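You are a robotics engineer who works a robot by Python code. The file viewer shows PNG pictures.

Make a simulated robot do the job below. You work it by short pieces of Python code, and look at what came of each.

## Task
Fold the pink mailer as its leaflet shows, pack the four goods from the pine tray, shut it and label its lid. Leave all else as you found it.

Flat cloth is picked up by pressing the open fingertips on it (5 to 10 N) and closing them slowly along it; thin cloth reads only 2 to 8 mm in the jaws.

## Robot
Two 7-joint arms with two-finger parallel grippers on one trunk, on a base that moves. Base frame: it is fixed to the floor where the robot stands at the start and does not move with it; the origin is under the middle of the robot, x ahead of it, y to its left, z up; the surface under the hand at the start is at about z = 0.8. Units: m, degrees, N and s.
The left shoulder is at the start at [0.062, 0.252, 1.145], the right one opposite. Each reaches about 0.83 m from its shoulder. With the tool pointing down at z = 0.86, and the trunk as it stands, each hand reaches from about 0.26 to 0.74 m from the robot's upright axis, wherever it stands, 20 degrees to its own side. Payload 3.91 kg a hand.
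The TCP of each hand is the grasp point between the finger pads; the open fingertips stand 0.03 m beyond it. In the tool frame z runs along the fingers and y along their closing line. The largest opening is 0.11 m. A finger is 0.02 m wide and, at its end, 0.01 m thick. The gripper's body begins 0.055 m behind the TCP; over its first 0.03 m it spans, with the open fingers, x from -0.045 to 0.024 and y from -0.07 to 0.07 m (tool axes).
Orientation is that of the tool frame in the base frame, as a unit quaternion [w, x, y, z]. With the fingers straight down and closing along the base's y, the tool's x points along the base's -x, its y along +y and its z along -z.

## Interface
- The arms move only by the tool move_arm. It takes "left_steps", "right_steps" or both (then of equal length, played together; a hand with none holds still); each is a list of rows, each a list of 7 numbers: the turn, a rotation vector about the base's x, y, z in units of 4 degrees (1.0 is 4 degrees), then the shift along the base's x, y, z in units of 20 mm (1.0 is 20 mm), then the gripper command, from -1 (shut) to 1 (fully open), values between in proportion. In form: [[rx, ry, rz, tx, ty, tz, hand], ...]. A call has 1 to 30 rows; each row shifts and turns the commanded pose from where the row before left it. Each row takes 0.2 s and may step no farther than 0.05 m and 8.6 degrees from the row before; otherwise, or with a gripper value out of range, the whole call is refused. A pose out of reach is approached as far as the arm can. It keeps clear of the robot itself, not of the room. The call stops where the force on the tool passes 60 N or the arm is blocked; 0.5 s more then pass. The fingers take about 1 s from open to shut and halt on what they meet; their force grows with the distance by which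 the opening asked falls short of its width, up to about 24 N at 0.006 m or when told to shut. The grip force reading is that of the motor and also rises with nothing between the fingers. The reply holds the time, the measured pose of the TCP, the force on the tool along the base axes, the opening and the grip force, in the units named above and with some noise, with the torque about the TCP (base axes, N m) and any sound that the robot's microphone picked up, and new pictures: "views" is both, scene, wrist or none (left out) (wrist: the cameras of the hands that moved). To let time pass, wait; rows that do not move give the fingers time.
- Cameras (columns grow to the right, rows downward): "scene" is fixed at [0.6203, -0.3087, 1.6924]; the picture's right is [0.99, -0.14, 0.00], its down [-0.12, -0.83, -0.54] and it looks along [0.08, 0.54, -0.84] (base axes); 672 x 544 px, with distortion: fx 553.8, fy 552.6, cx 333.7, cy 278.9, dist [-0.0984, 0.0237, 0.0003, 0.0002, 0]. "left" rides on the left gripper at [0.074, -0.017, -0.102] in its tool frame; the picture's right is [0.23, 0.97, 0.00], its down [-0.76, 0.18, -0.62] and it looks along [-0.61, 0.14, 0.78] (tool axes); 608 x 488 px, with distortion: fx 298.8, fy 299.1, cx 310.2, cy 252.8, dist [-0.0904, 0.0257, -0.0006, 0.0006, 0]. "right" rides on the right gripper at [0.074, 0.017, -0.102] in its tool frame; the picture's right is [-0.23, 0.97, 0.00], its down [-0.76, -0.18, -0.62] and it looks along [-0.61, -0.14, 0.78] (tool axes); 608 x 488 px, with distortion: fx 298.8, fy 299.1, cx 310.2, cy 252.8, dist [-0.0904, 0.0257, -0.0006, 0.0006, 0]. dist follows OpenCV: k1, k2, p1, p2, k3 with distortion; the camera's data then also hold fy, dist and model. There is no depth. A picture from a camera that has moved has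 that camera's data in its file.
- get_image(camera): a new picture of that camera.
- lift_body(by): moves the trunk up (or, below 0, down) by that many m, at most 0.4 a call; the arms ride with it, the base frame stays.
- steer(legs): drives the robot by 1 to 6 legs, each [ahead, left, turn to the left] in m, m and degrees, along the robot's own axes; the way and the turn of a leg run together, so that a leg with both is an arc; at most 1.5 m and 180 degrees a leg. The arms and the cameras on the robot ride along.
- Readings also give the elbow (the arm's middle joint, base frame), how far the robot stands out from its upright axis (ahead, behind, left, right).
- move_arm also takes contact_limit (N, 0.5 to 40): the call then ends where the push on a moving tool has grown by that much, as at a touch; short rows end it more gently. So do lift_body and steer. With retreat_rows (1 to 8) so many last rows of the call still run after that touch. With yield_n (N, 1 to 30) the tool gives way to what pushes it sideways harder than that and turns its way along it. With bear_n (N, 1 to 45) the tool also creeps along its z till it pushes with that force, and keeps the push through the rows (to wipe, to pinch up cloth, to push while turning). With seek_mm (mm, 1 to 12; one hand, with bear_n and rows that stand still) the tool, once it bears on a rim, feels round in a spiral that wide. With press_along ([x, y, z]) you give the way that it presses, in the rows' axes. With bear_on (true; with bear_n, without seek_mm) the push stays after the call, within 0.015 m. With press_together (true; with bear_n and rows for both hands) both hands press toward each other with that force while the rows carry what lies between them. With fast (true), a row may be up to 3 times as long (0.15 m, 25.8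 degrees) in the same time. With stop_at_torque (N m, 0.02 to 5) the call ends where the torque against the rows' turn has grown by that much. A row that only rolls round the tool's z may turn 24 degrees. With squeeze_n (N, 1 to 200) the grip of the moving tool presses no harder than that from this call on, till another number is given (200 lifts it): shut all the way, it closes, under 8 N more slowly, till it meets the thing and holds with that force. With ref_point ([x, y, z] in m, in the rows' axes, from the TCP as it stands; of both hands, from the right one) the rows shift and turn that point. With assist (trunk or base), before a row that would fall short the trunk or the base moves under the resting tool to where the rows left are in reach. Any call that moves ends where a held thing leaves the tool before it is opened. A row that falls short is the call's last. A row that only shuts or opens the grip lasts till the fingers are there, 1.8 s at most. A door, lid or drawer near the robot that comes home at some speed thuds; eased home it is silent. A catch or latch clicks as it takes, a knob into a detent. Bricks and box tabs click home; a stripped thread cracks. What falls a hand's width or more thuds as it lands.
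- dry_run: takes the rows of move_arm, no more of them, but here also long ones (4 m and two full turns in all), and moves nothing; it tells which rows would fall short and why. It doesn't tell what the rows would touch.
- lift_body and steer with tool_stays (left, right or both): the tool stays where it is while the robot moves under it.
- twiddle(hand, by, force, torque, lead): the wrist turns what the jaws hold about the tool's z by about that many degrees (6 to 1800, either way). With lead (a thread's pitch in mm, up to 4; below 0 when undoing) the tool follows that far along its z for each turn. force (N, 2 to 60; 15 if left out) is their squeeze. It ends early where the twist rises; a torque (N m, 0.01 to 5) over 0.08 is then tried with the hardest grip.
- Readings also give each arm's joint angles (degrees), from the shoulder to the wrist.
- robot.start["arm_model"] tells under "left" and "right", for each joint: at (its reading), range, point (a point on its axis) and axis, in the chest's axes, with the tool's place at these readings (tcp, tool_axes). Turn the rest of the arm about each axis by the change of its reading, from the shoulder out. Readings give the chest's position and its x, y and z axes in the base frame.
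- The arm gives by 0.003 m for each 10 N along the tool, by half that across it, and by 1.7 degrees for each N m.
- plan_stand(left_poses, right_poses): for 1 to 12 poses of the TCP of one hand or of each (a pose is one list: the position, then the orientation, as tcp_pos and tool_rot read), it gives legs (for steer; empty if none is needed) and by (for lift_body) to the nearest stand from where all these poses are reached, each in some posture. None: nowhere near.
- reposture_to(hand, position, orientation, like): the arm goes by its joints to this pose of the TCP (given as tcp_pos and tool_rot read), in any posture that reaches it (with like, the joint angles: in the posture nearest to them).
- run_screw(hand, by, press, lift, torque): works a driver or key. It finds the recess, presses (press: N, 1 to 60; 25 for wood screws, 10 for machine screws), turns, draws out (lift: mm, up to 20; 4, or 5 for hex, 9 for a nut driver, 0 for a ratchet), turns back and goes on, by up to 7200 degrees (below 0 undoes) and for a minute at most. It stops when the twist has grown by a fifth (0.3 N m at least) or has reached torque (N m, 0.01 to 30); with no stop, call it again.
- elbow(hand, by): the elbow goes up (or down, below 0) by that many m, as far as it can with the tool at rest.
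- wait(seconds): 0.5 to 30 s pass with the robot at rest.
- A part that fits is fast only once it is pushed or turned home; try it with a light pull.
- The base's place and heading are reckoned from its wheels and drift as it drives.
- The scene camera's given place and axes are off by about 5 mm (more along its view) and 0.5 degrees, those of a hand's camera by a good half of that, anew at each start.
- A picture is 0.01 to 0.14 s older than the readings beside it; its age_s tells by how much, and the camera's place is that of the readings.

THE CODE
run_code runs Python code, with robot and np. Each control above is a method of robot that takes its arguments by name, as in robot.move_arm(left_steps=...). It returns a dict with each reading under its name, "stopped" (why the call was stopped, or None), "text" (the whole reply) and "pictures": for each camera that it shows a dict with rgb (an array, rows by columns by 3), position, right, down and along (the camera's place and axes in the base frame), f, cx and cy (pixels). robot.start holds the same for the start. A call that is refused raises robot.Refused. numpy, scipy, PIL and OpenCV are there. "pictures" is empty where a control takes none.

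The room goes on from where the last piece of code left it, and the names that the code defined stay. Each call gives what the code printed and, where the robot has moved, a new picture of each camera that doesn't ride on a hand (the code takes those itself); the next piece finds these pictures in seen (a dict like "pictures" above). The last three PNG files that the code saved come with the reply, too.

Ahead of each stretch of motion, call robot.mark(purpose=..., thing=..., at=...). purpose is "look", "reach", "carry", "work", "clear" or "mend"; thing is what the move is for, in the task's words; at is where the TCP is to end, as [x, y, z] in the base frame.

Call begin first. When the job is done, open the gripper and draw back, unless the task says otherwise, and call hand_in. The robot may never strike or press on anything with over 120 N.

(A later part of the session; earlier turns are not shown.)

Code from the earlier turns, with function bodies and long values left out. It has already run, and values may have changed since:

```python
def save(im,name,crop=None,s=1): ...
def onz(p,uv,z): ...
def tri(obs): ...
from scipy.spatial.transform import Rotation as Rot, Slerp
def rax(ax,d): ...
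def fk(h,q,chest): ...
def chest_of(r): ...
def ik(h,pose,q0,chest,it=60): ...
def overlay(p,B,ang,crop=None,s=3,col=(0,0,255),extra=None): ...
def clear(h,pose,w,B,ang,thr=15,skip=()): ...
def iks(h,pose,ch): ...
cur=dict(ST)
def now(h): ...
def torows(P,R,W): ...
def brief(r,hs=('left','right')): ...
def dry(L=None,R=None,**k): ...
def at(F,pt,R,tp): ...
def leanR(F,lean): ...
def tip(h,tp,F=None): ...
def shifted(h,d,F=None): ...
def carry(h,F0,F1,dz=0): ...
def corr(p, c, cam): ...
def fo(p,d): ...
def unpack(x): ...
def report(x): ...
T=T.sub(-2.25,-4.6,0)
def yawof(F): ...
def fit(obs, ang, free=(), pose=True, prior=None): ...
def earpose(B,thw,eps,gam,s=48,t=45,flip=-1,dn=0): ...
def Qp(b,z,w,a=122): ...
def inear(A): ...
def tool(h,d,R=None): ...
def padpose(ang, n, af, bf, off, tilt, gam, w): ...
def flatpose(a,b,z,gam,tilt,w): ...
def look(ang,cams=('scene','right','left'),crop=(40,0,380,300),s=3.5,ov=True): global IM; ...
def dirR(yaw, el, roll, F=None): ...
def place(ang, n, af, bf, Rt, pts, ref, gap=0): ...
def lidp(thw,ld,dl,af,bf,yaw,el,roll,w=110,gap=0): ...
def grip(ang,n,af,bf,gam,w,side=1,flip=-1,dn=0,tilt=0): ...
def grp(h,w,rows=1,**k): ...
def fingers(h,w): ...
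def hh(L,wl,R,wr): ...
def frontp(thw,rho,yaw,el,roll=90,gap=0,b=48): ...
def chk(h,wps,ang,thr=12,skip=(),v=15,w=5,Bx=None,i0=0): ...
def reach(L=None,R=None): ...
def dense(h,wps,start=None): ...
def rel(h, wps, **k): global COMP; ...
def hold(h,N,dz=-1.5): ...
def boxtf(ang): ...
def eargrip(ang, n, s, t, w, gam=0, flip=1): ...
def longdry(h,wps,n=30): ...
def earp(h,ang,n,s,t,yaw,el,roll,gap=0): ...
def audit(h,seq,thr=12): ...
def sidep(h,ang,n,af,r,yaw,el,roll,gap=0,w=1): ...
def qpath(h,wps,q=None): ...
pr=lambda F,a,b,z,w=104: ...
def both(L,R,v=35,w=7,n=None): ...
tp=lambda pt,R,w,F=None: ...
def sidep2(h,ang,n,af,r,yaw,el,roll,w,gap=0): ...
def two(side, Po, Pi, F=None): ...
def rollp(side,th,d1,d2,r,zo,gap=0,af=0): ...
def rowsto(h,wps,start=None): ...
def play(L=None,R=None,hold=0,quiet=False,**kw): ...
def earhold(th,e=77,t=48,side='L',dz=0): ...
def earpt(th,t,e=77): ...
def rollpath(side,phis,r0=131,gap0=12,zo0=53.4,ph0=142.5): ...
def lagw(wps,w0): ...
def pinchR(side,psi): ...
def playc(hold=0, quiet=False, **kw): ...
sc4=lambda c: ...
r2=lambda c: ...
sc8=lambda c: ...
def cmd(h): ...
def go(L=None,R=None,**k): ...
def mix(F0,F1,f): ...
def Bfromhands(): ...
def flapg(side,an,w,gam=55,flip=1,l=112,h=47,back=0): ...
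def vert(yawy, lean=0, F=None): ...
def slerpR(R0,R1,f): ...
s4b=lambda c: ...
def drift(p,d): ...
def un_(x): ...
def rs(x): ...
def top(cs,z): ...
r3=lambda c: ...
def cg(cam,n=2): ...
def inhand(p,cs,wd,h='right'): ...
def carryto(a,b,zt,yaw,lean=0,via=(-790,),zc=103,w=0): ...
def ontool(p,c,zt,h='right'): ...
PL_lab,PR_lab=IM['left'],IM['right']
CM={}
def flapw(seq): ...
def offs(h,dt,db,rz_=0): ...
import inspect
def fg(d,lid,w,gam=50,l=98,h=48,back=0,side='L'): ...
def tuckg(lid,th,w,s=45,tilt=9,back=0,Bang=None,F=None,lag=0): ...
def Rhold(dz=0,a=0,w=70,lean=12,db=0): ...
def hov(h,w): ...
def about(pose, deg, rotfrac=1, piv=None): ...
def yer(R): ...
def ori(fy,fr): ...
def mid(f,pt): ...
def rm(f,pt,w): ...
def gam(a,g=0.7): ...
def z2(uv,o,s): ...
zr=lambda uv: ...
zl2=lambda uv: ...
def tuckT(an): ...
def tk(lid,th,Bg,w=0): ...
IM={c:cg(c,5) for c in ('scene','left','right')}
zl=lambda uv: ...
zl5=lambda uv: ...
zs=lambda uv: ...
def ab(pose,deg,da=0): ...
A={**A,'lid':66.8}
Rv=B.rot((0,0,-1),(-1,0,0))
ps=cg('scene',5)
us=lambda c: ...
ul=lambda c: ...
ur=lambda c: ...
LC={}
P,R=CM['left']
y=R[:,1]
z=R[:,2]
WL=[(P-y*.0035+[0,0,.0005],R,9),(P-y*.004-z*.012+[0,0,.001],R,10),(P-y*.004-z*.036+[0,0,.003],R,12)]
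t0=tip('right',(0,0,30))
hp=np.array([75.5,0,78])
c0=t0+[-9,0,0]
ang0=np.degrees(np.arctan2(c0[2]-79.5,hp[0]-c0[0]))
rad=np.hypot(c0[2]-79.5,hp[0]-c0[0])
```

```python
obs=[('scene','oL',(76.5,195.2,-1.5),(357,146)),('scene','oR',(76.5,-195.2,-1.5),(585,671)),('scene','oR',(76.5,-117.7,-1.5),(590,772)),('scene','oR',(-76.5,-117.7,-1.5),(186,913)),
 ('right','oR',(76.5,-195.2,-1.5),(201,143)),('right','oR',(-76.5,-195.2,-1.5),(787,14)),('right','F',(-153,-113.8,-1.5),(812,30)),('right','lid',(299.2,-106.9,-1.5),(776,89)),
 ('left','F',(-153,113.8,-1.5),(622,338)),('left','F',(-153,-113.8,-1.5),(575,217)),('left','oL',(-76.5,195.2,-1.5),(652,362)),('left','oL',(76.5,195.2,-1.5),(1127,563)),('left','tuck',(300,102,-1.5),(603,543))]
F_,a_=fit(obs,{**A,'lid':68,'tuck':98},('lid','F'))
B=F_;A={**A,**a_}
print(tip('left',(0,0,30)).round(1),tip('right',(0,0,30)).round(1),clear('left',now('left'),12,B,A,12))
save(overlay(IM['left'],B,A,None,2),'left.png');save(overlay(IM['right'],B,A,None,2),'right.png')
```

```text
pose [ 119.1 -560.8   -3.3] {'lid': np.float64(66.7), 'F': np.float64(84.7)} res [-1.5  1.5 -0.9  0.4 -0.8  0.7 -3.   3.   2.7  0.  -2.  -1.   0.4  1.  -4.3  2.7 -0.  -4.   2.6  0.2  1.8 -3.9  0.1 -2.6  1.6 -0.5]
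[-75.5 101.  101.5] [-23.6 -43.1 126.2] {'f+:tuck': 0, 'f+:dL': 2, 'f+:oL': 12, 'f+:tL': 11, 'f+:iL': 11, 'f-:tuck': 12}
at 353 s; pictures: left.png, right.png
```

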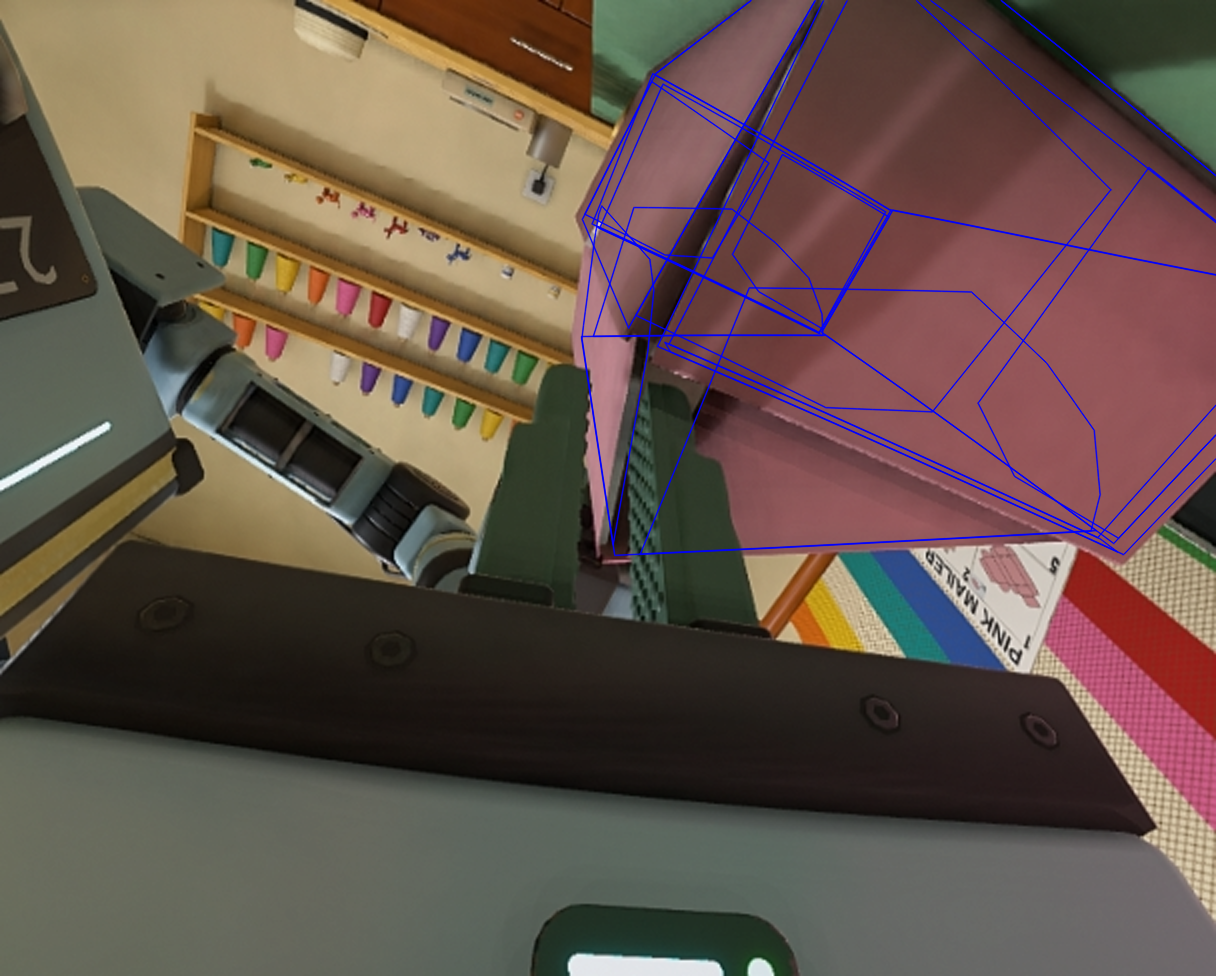

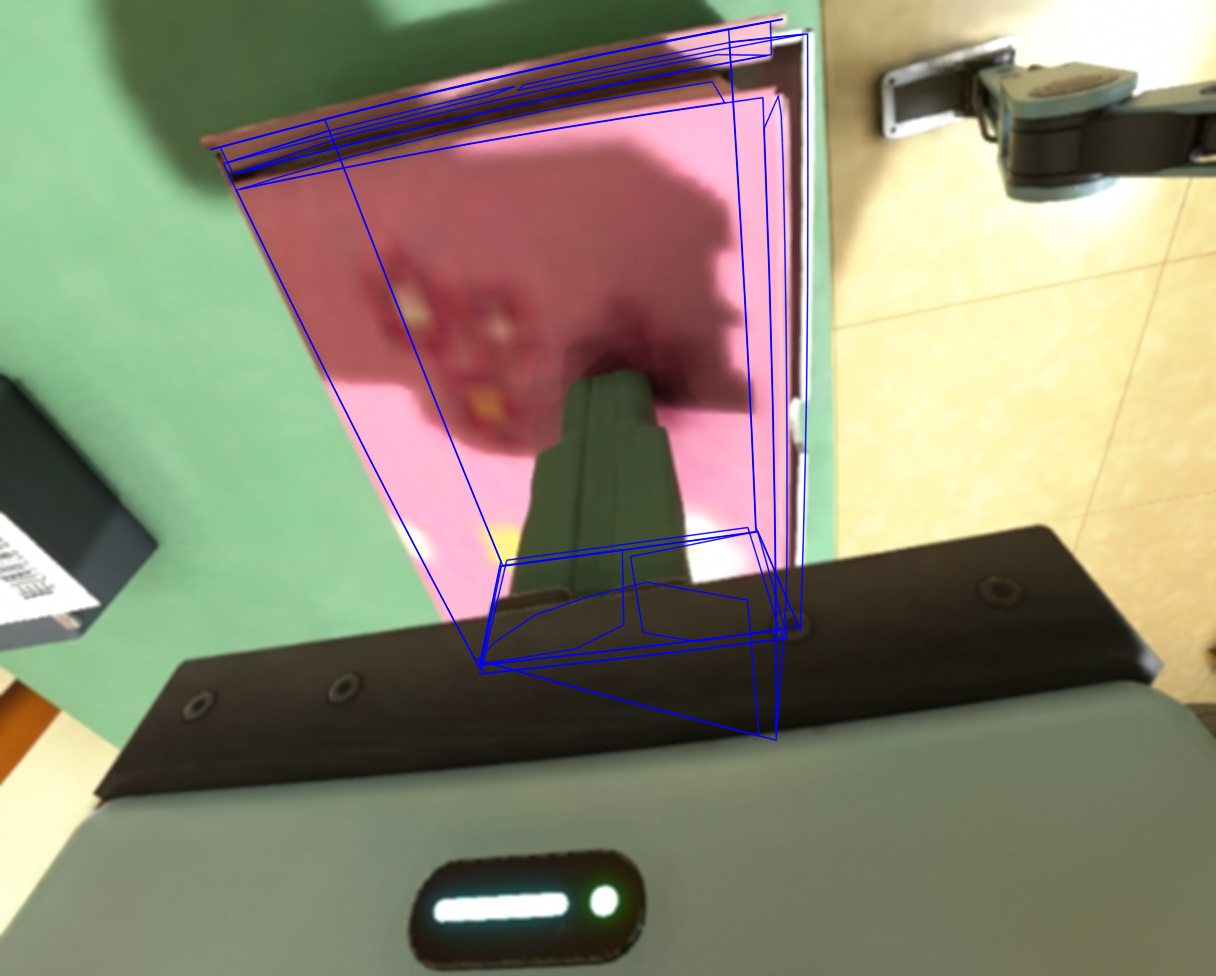

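```python
t0=tip('right',(0,0,30));Rv=now('right')[1];Rv=B.rot((0,0,-1),B.R.T@Rv[:,1])
c0=t0+[-9,0,0];ang0=np.degrees(np.arctan2(c0[2]-79.5,75.5-c0[0]));rad=np.hypot(c0[2]-79.5,75.5-c0[0])
arc=lambda a:tp((75.5-rad*np.cos(np.radians(a))+9,t0[1],79.5+rad*np.sin(np.radians(a))),Rv,0)
CM['right']=None
WP=[arc(ang0)]*3+[arc(a) for a in np.linspace(ang0,-2.2,13)[1:]]
P,R=CM['left'];y=R[:,1];z=R[:,2]
ds=[4,9,14,19,24,28,32,35,38,40,42,43,44,45,45]
WL=[(P-z*d/1000+y*0.0005,R,12) for d in ds]
robot.mark(purpose='work',thing='lid of the pink mailer',at=WP[-1][0].tolist())
r=playc(L=WL,R=WP,hold=2,contact_limit=16)
print(tip('right',(0,0,30)).round(1))
A={**A,'lid':90,'tuck':90}
look(A,crop=(180,190,380,400),s=5)
```

```text
t=354.7 stop=stopped in row 8 (right hand): the force on the tool changed by as much as was asked; the commanded pose now lies on the row's line, as far along as the tool got
 l T[  52.6 -401.3  107.9] B[-75.5 155.4 107.9] F[-0.3 -0.3  0.1] Tq[-0.02  0.01  0.01] w=11.8 g=0.1 q=[ 39  36  -6  94 118 -86 -65]
 r T[  90.5 -600.8  151.6] B[-26.2 -41.5 151.6] F[-0.7 -0.7  0.6] Tq[ 0.03 -0.01 -0.02] w=0.0 g=18.7 q=[ 133    2 -114   82  111  -70  -17]
 left joints allow a turn about the tool's z of: [110.0, -260.0]
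 right joints allow a turn about the tool's z of: [180.0, -150.0]
 stopped in row 8 (right hand): the force on the tool changed by as much as was asked; the commanded pose now lies on the row's line, as far along as the tool got
[-26.1 -41.4 121.6]
at 355 s; pictures: scene, scene.png, right.png, left.png
```

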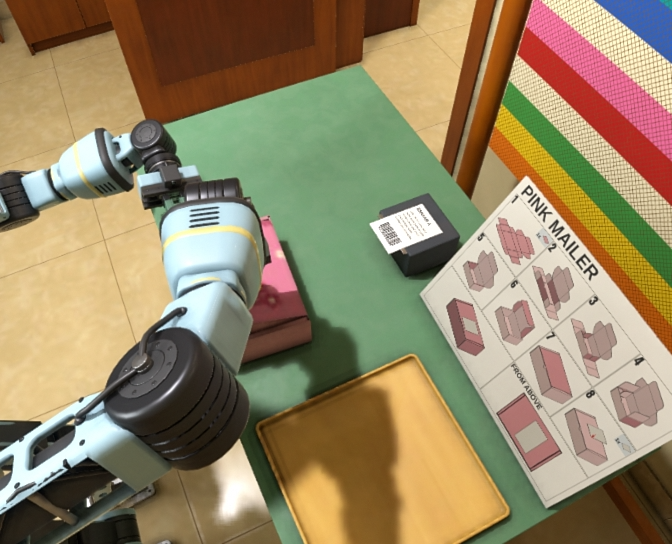

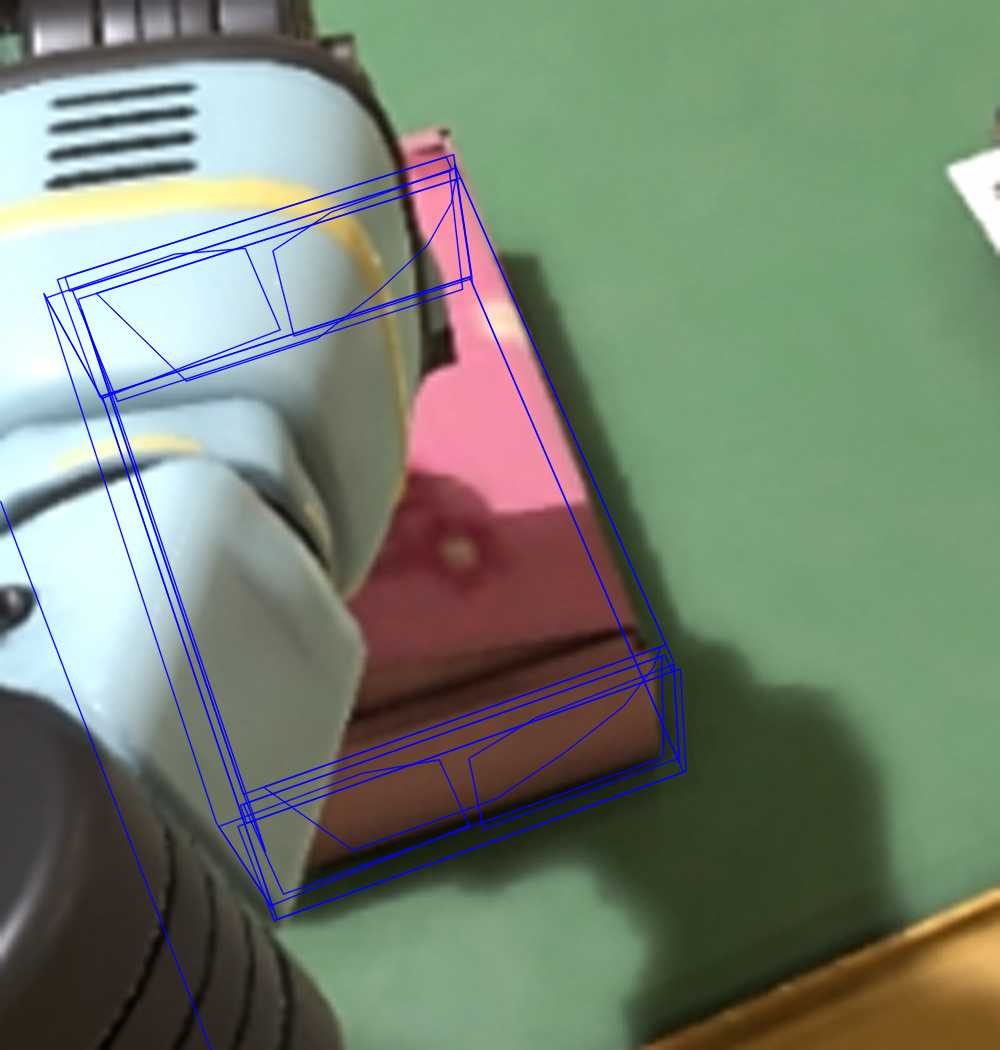

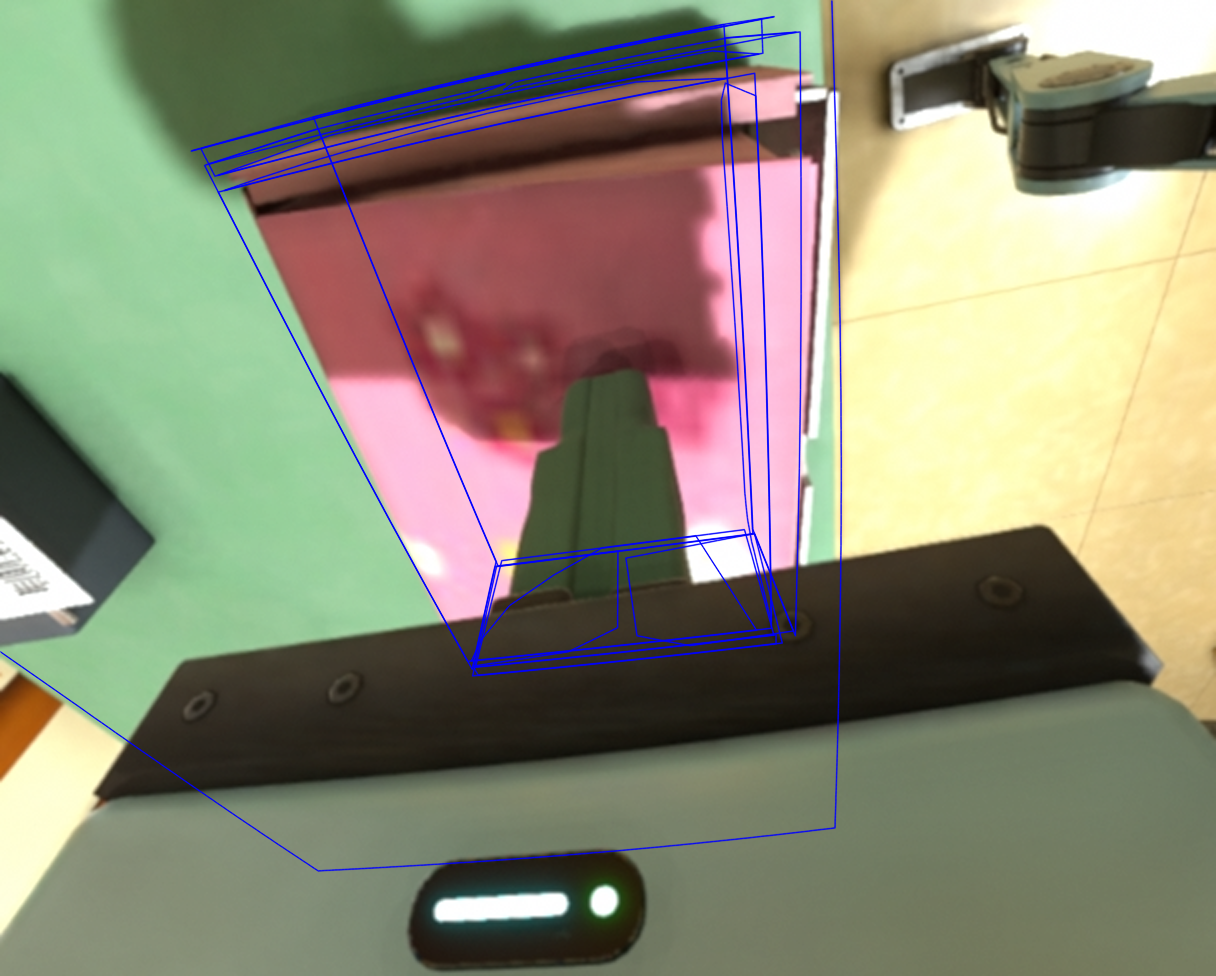

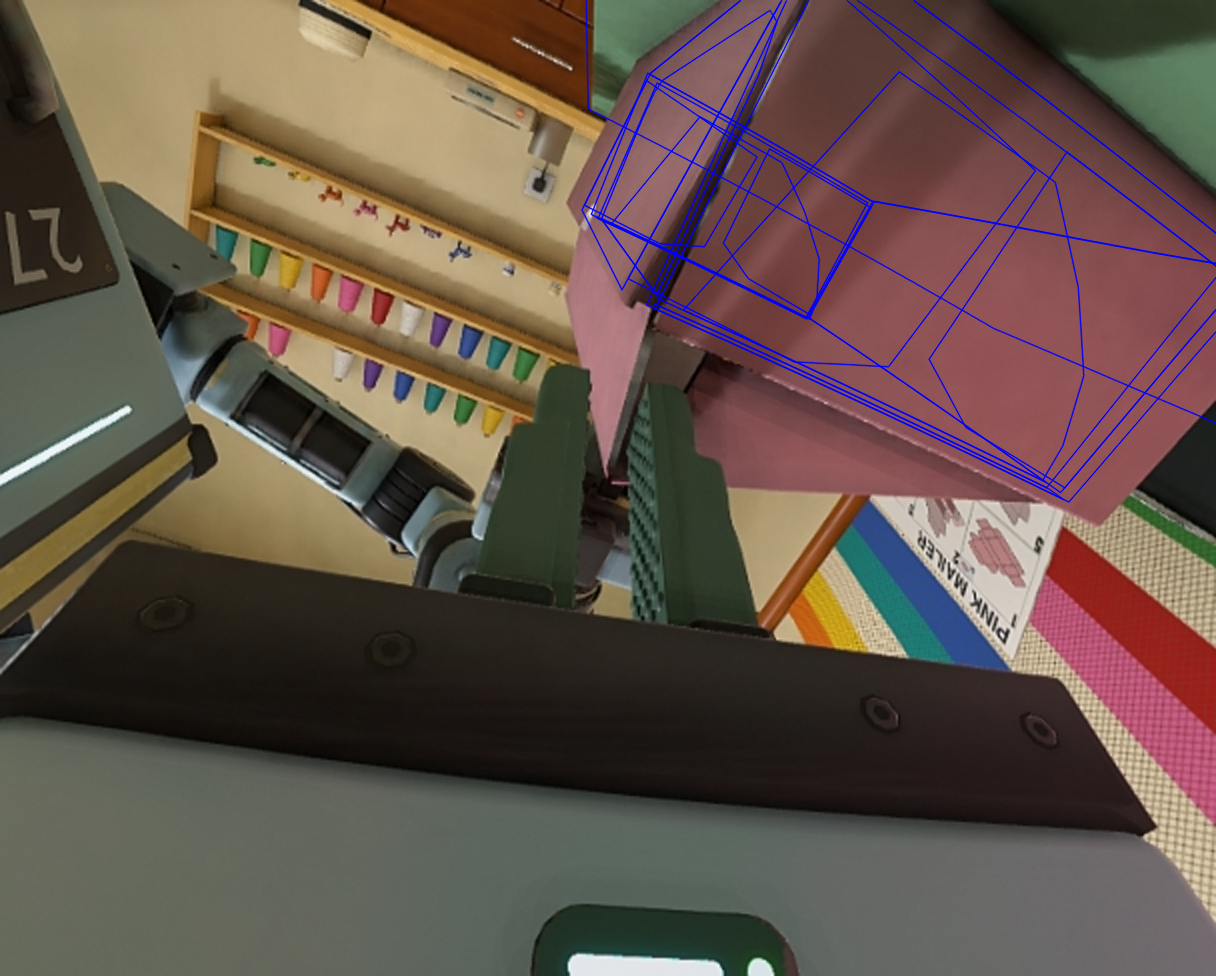

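```python
obs=[('scene','oL',(76.5,195.2,-1.5),(447,127)),('scene','oR',(76.5,-195.2,-1.5),(655,655)),('scene','oR',(76.5,-117.7,-1.5),(661,757)),
 ('right','oR',(76.5,-195.2,-1.5),(228,178)),('right','oR',(-76.5,-195.2,-1.5),(810,73)),('right','F',(-153,-113.8,-1.5),(838,88)),('right','lid',(299.2,-106.9,-1.5),(810,157)),
 ('left','F',(-153,113.8,-1.5),(630,306)),('left','F',(-153,-113.8,-1.5),(566,207)),('left','oL',(-76.5,195.2,-1.5),(653,322)),('left','oL',(76.5,195.2,-1.5),(1102,525)),('left','tuck',(300,102,-1.5),(607,476))]
F_,a_=fit(obs,{**A,'lid':72,'tuck':98},('lid','F'))
B=F_;A={**A,**a_}
print(tip('left',(0,0,30)).round(1),tip('right',(0,0,30)).round(1),clear('left',now('left'),12,B,A,15),clear('right',now('right'),0,B,A,15))
save(overlay(IM['left'],B,A,None,2),'left.png');save(gam(IM['left']['rgb']),'right.png',(270,130,400,270),7);save(IM['scene'],'scene.png',(130,130,260,260),7)
```

```text
pose [ 116.  -548.9   -5.1] {'lid': np.float64(71.1), 'F': np.float64(84.9)} res [-0.8  1.9 -1.4  0.6 -0.9  0.8  1.5 -1.1 -1.6  0.1 -1.3  2.5 -3.7  3.6 -2.2 -1.9  1.3 -1.3  1.1 -0.3 -4.1 -2.6  0.8 -0.3]
[-74.4 111.7 103.3] [-20.7 -53.9 121.6] {'f+:lid': 14, 'f+:tuck': 9, 'f+:dL': 5, 'f+:eFL': 14, 'f+:oL': 12, 'f+:tL': 11, 'f+:iL': 12, 'f-:tuck': 14} {'f+:lid': 7, 'f-:lid': 10}
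at 355 s; pictures: left.png, right.png, scene.png
```

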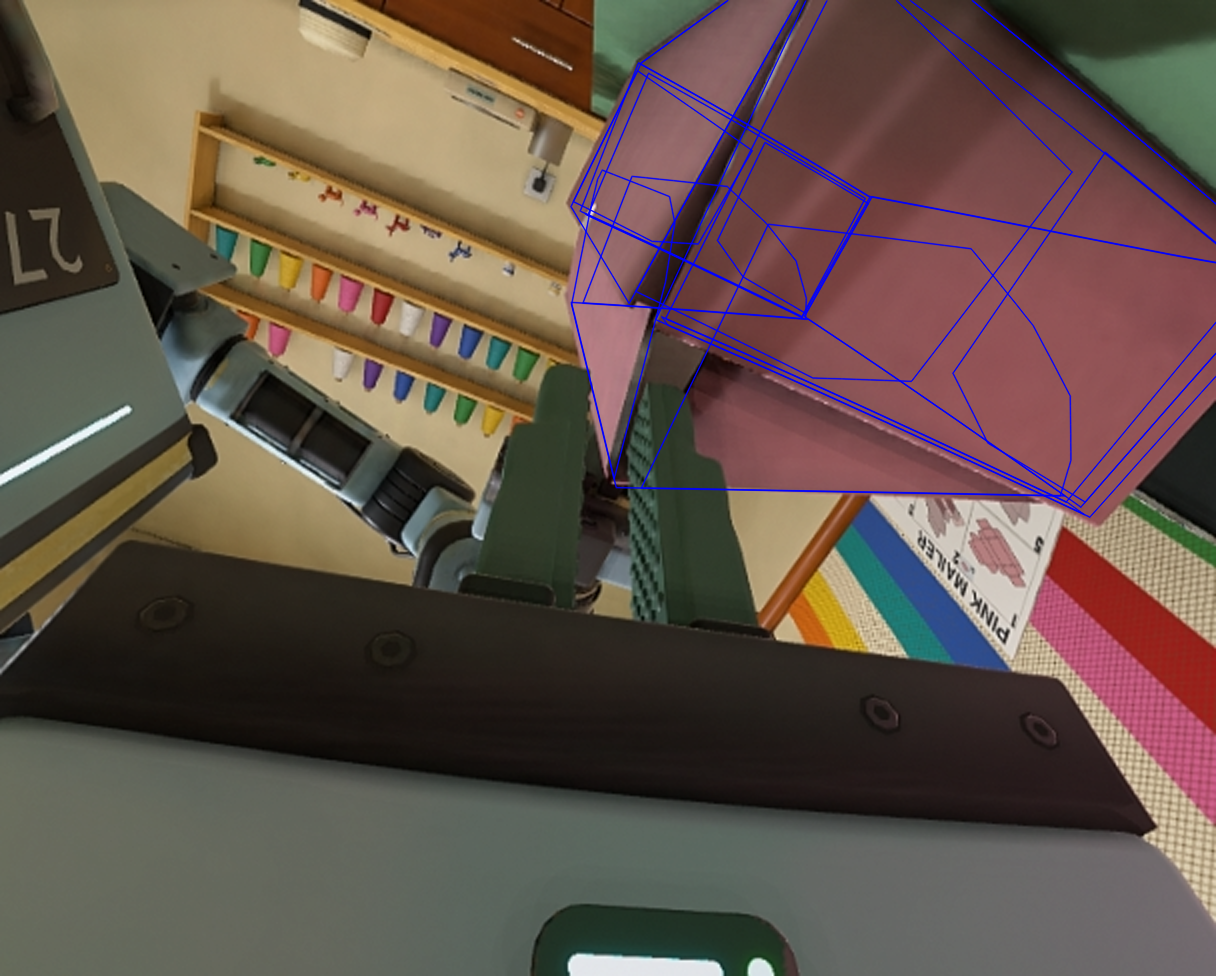

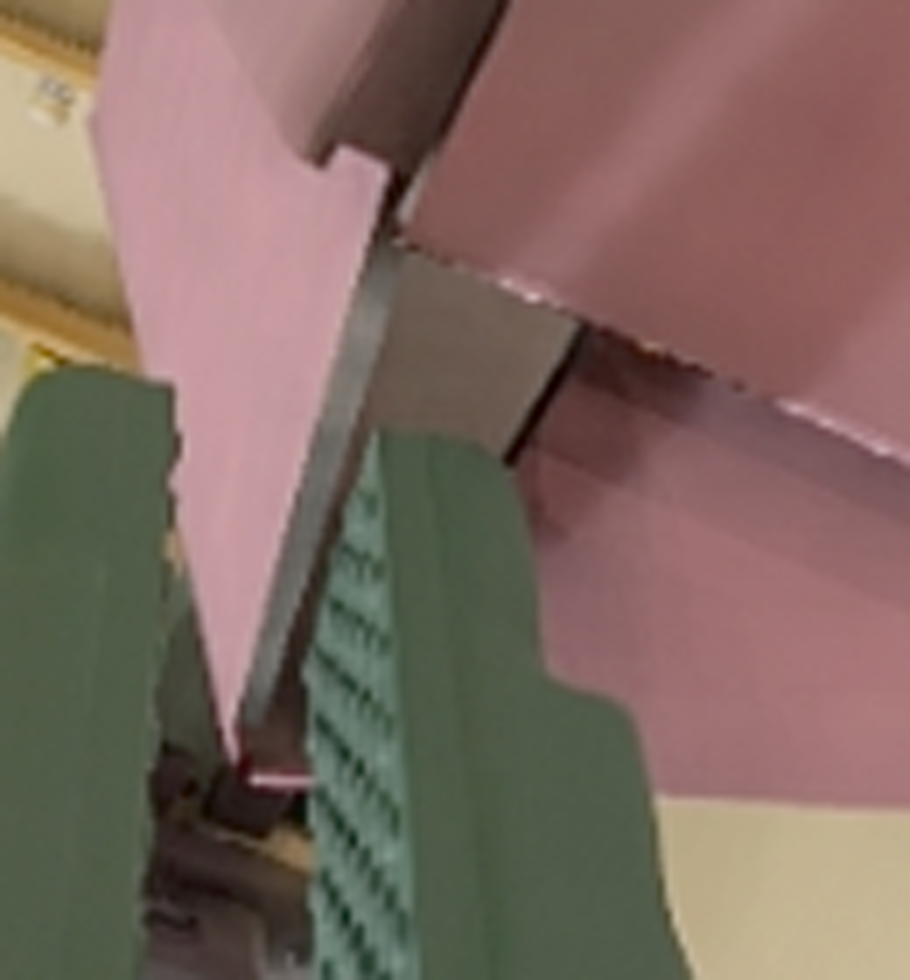

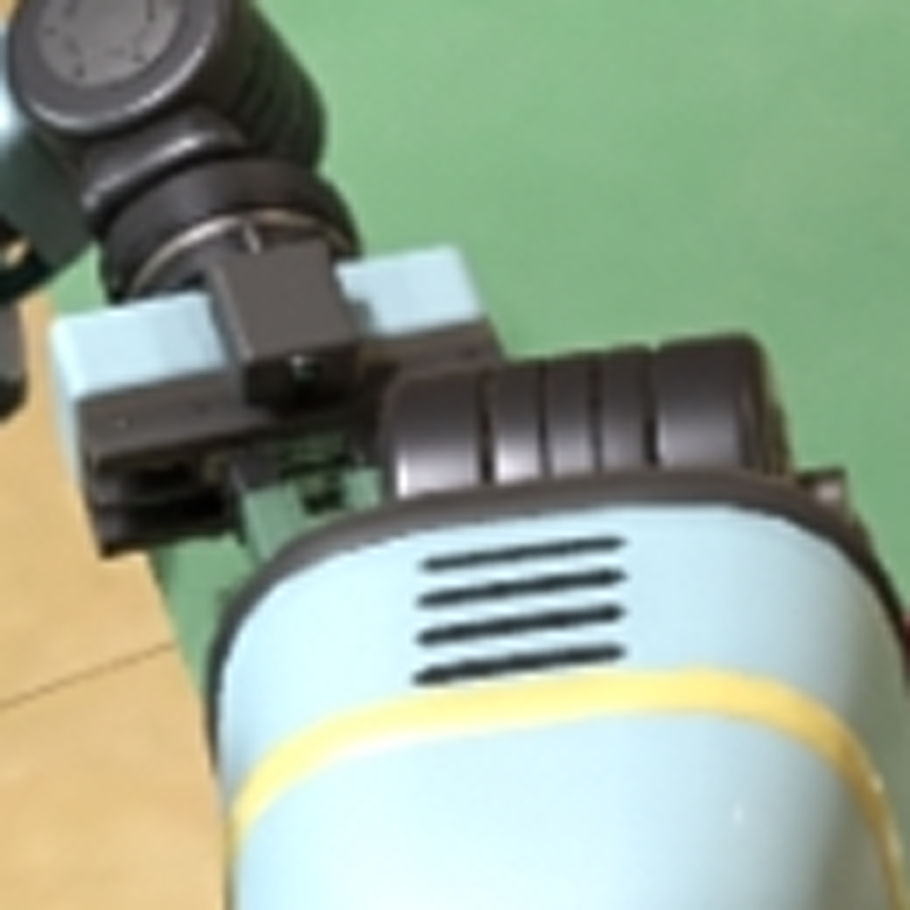

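```python
t0=tip('right',(0,0,30));Rv=now('right')[1];Rv=B.rot((0,0,-1),B.R.T@Rv[:,1])
rad=(75.5-(t0[0]-9))/np.cos(np.radians(18))
arc=lambda a,dz=0:tp((75.5-rad*np.cos(np.radians(a))+9,t0[1]+3,79.5+rad*np.sin(np.radians(a))+dz),Rv,0)
CM={}
WP=[arc(18,6),arc(18,3)]+[arc(a) for a in np.linspace(18,-2.3,10)]
P,R=now('left');z=R[:,2]
ds=[5,10,15,20,24,28,31,34,36,38,39,40]
WL=[(P-z*d/1000,R,12) for d in ds]
robot.mark(purpose='work',thing='lid of the pink mailer',at=WP[-1][0].tolist())
r=playc(L=WL,R=WP,hold=2,contact_limit=16)
print(tip('right',(0,0,30)).round(1))
A={**A,'lid':90,'tuck':90}
look(A,crop=(180,190,380,400),s=5)
```

```text
t=357.7 stop=None
 l T[  51.1 -362.7  114.3] B[-81.3 179.6 114.3] F[-0.1  0.3 -0.2] Tq[ 0.01  0.04 -0.01] w=11.8 g=0.1 q=[ 40  39  -3  90 121 -90 -66]
 r T[  86.4 -598.6  107.1] B[-25.  -52.2 107.1] F[-2.   0.7  3.8] Tq[-0.    0.04 -0.02] w=0.0 g=18.6 q=[ 130    0 -117   82  109  -66  -15]
 left joints allow a turn about the tool's z of: [110.0, -260.0]
 right joints allow a turn about the tool's z of: [160.0, -160.0]
[-25.  -52.3  77.1]
at 358 s; pictures: scene, scene.png, right.png, left.png
```

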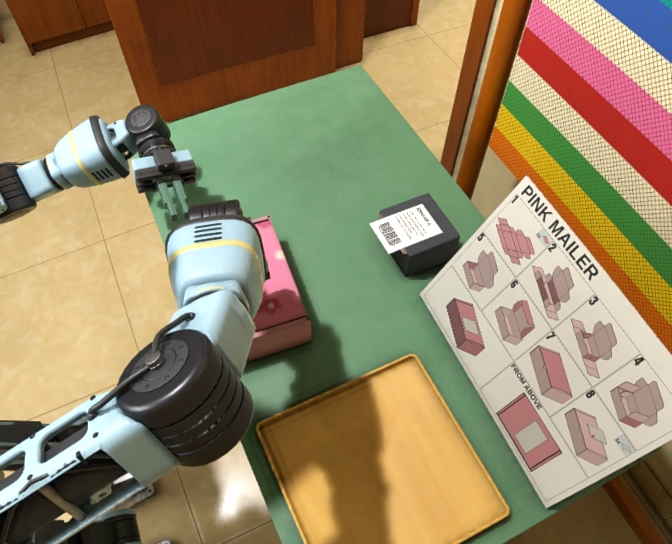

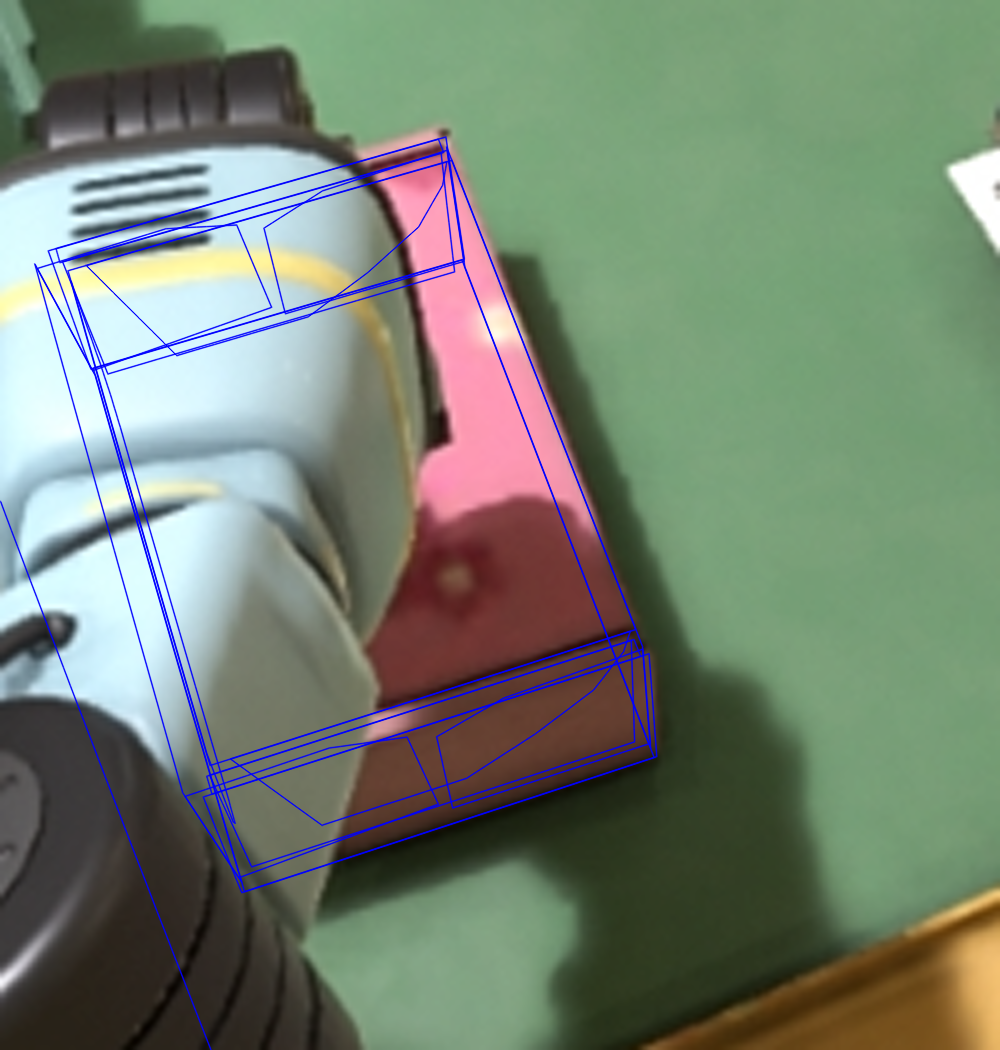

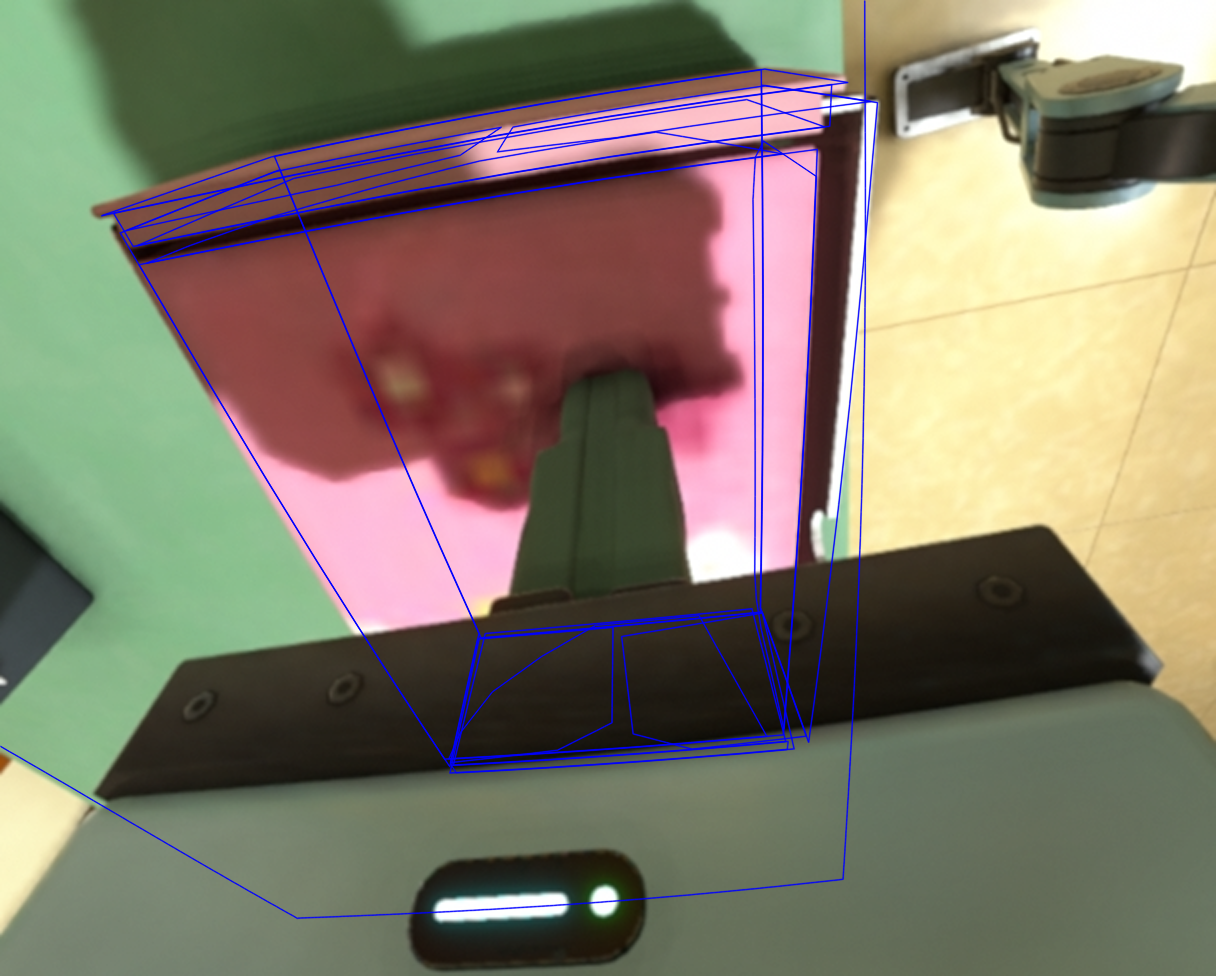

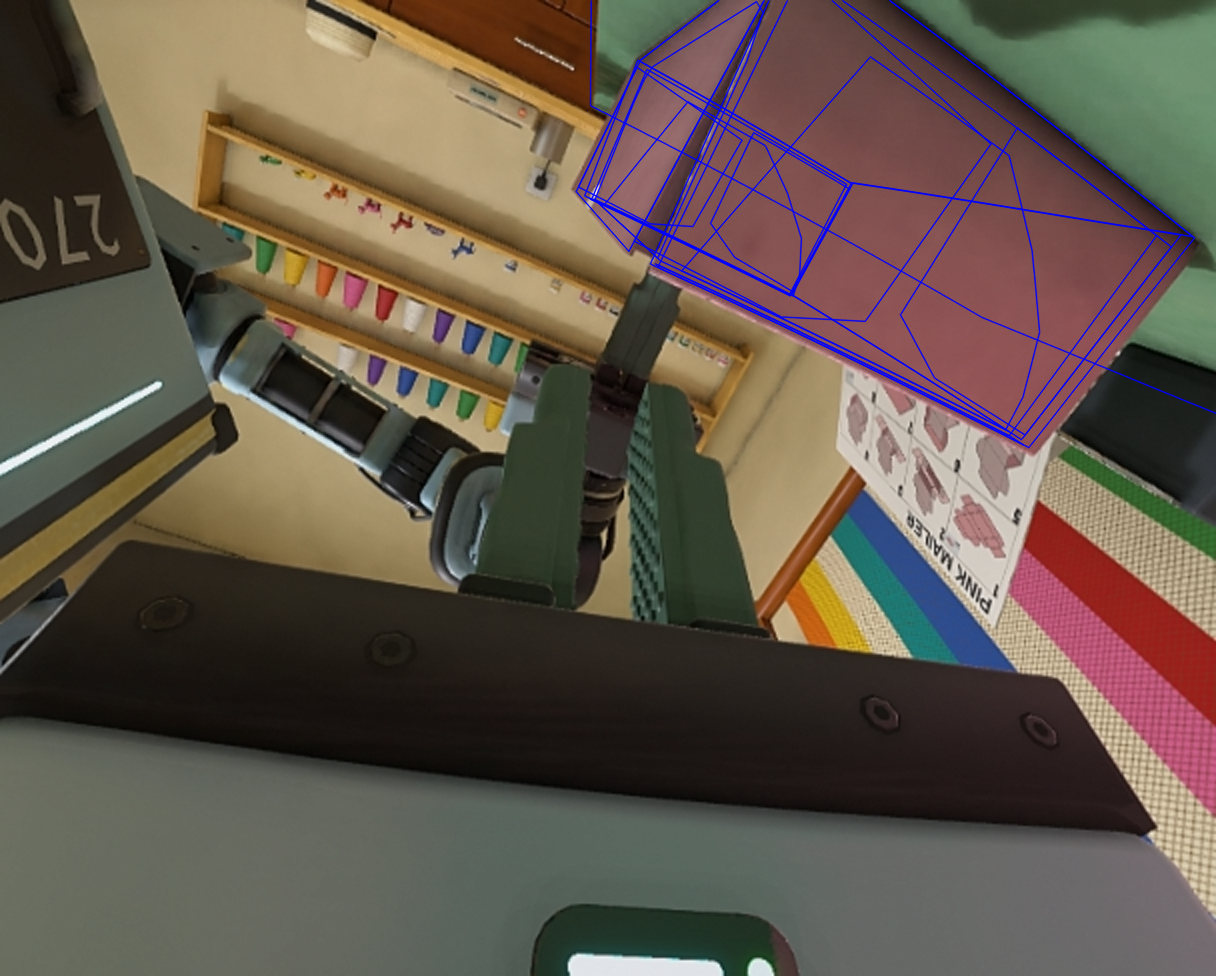

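```python
A={**A,'lid':90,'tuck':88,'dL':90,'dR':90,'B':90,'F':85}
ps=cg('scene',3)
print('tray',T.inv(onz(ps,np.array([[257.,424],[412,354]]),0.82)).round(),'leaflet',T.inv(onz(ps,np.array([[421.,294]]),0.805)).round())
LAB=T.sub(366.3+57.4,-570,-0.4)     # label frame, its middle
ZL=75.2
def lg(F,z,w,psi=42,back=0,pt=(-57.4+13.5,38.6-19),pitch=0,up=0):
    # left hand at the label's front-left corner; F: label frame; pitch: far end down
    p=np.radians(psi);Rp=rax((0,1,0),pitch);zt=Rp@np.array([np.cos(p),-np.sin(p),0]);R=F.rot(zt,Rp@np.array([0,0,1.]))
    P,R=at(F,(pt[0],pt[1],z+up),R,(0,0,30+back));return (P,R,w)
for dv,yw in ((0,-5.1),(-30,-4),(-40,-4)):
    Bn=T.sub(116,-548.9+dv,yw)
    print(dv,[clear('left',lg(LAB,ZL,24,back=bk)[:2],24,Bn,A,25) for bk in (0,30)])
Bn=T.sub(116,-589,-4);TG=Bn.sub(2,-19.5,0)
print('place',clear('left',lg(TG,92,0)[:2],1,Bn,A,15))
pre=lg(LAB,ZL,26,back=38)
P,R=now('left')
print(np.round(yer(R)),np.round(yer(pre[1])))
WL=[(P+(pre[0]-P)*f+B.R@np.array([0,db,dz])/1000,slerpR(R,pre[1],fr),20) for f,fr,db,dz in ((.1,.12,20,15),(.3,.38,60,28),(.55,.68,90,25),(.8,.92,70,12))]+[pre]
qpath('left',WL+[lg(LAB,ZL,0),lg(LAB.sub(-60,0,0),115,0),lg(LAB.sub(-180,-15,-2),125,0),lg(TG,115,0),lg(TG,92,0)])
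```

```text
tray [[  38. -781.   20.]
 [ 326. -780.   20.]] leaflet [[ 407. -674.    5.]]
0 [{'body:table': 15, 'wrist:table': 20, 'wrist:B': 0, 'wrist:lid': 1, 'wrist:dL': 1, 'wrist:eBL': 0, 'wrist:oL': 1, 'wrist:tL': 1, 'wrist:iL': 1}, {'body:table': 15, 'body:B': 25, 'wrist:table': 20, 'wrist:B': 2, 'wrist:lid': 7, 'wrist:dL': 8, 'wrist:eBL': 2, 'wrist:oL': 1, 'wrist:tL': 1, 'wrist:iL': 7}]
-30 [{'body:table': 15, 'wrist:table': 20, 'wrist:B': 17, 'wrist:lid': 24, 'wrist:dL': 24, 'wrist:eBL': 17, 'wrist:oL': 13, 'wrist:tL': 13, 'wrist:iL': 20}, {'body:table': 15, 'body:B': 25, 'body:eBL': 25, 'body:oL': 24, 'wrist:table': 20, 'wrist:B': 24, 'wrist:eBL': 24, 'wrist:oL': 20, 'wrist:tL': 22}]
-40 [{'body:table': 15, 'wrist:table': 20, 'wrist:oL': 22, 'wrist:tL': 23}, {'body:table': 15, 'body:oL': 25, 'wrist:table': 20}]
place {'f+:F': 14, 'f+:lid': 14, 'f+:tuck': 14, 'f-:F': 0, 'f-:lid': 2, 'f-:tuck': 0, 'body:F': 7}
[-86.   9.  78.] [-37.  -0. 180.]
[-48. 159. 119.] [ 43  40  -4  90 117 -86 -74] 0
[ 17. 178. 122.] [ 47  38  -3  88 106 -78 -94] 0
[ 97. 183. 111.] [  50   29   -1   83   94  -64 -123] 0
[174. 138.  93.] [  55   15   -1   71   91  -50 -156] 0
[233.  45.  75.] [  63    2   -1   54   91  -42 -172] 32
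[263.  22.  75.] [  71   -3    4   40   90  -43 -172] 80
[203.  17. 115.] [  57    7  -12   73   84  -35 -158] 0
[ 85.  -6. 125.] [  41   18  -21  103   69  -28 -132] 0
[-38. -41. 115.] [  23   22  -23  124   52  -24 -119] 0
[-38. -41.  92.] [  24   27  -29  121   52  -16 -117] 0
at 358 s; pictures: none, as the robot has not moved
```

```python
CM['left']=None
print(longdry('left',WL+[lg(LAB,ZL,0)],30))
def pl(po):
    q=Rot.from_matrix(po[1]).as_quat();return list(map(float,po[0]))+[float(q[3]),*map(float,q[:3])]
print(robot.plan_stand(left_poses=[pl(lg(LAB,ZL,0)),pl(pre),pl(lg(TG,97,0))]))
ch=chest_of(cur)
for q3 in (-60,-40,-20,0,20,40):
    q,e=ik('left',lg(LAB,ZL,0),[63,2,q3,54,91-q3,-42,-160],ch,200);print(q.round(),round(e))
for q0 in ([63,2,0,54,-90,42,10],[63,2,0,54,91,-42,172]):
    q,e=ik('left',lg(LAB,ZL,0),q0,ch,200);print(q.round(),round(e))
```

```text
left hand would fall short: row 27, 28, 29, 30 (row 27: joint 7 at its end (1 is at the shoulder); short by 0.016 m and 1.0 degrees; another posture of the arm reaches the last pose; with assist the robot looks for a place from which the rows are in reach)
{'stopped': None, 'text': 'legs: [[0.075, 0.0, 0.0], [0.0, 0.0, -15.0]]\nby: 0.0', 'legs': [[0.075, 0.0, 0.0], [0.0, 0.0, -15.0]], 'by': 0.0, 'pictures': {}}
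[  71.   -3.    4.   40.   90.  -43. -172.] 80
[  71.   -3.    4.   40.   90.  -43. -172.] 80
[  71.   -3.    4.   40.   90.  -43. -172.] 80
[  71.   -3.    4.   40.   90.  -43. -172.] 80
[  71.   -3.    4.   40.   90.  -43. -172.] 80
[  71.   -3.    4.   40.   90.  -43. -172.] 80
[ 71.   2.  -9.  40. -76.  38.  -9.] 0
[ 73.   7. -26.  40. 125. -32. 167.] 0
at 358 s; pictures: scene
```

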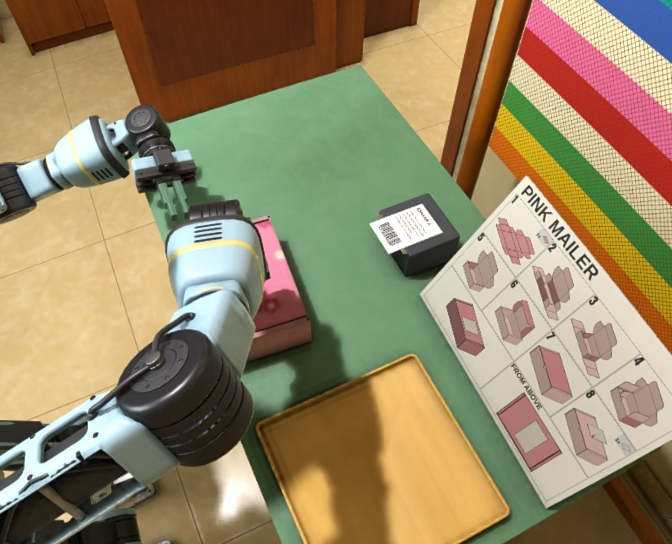

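```python
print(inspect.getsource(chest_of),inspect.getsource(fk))
def ik3(h,pose,q0,chest,q3,it=80):
    q=np.array(q0,float);q[2]=q3;idx=[0,1,3,4,5,6]
    for k in range(it):
        P,R,pts,axs=fk(h,q,chest);e=np.r_[pose[0]-P,0.3*Rot.from_matrix(pose[1]@R.T).as_rotvec()]
        J=np.r_[np.cross(axs,P-pts).T,0.3*axs.T][:,idx];dq=J.T@np.linalg.solve(J@J.T+1e-4*np.eye(6),e);dq*=min(1,.25/max(1e-9,abs(dq).max()));q[idx]+=np.degrees(dq)
    return q,np.linalg.norm(e)*1000,pts[3]
for du,dz in ((0,0),(0,.08),(0,-.05),(.04,0),(.075,0),(.05,.05)):
    po=lg(LAB,ZL,0);sh=T.R@np.array([du,0,dz]);po=(po[0]-sh,po[1])
    print(du,dz)
    for q3 in (-60,-30,0,30,60):
        q,e,el=ik3('left',po,[63,2,q3,54,91-q3,-42,-170],ch,q3);print('  ',q.round(),round(e),T.inv(el+sh).round())
```

```text
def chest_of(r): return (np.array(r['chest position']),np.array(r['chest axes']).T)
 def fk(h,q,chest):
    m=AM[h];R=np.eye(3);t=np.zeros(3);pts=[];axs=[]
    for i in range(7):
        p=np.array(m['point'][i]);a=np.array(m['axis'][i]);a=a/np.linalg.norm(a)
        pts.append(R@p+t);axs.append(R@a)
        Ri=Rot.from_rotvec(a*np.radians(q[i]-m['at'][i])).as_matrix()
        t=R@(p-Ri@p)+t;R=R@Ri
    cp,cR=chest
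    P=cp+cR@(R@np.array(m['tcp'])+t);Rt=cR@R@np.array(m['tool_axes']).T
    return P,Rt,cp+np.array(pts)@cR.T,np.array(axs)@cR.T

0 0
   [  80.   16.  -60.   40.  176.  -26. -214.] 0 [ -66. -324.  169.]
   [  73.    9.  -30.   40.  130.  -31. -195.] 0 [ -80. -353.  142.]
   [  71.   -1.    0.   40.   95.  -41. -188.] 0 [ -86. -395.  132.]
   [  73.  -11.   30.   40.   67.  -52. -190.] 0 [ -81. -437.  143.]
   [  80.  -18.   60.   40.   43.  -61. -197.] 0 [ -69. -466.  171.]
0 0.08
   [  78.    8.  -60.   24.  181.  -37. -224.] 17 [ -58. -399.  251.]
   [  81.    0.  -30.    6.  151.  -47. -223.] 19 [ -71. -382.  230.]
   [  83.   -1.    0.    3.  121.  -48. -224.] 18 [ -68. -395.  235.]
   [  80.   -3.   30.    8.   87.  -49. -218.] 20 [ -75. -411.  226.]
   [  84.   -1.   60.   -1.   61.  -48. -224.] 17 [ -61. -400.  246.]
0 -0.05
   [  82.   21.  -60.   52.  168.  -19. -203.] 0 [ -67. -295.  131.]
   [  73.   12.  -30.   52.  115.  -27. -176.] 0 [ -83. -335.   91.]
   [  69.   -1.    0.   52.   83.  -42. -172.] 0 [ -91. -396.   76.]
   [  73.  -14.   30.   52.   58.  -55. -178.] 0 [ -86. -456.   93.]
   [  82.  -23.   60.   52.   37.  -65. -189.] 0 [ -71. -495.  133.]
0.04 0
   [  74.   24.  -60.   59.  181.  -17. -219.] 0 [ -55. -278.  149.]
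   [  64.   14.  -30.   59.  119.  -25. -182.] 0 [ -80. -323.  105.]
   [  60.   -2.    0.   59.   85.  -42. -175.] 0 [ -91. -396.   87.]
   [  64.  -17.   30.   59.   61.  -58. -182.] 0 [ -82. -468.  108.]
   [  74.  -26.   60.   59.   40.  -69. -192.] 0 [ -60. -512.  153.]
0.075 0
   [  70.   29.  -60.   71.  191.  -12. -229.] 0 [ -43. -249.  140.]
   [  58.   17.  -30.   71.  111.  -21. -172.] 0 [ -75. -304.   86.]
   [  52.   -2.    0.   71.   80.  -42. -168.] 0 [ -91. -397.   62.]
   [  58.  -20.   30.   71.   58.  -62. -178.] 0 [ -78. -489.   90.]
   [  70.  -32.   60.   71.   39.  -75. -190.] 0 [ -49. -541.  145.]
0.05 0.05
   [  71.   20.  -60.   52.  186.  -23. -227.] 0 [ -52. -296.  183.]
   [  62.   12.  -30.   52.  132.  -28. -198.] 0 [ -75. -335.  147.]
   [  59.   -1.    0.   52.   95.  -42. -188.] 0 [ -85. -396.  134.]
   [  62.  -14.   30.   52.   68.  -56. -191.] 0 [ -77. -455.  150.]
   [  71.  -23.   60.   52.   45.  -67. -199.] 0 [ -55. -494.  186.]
at 358 s; pictures: none, as the robot has not moved
```

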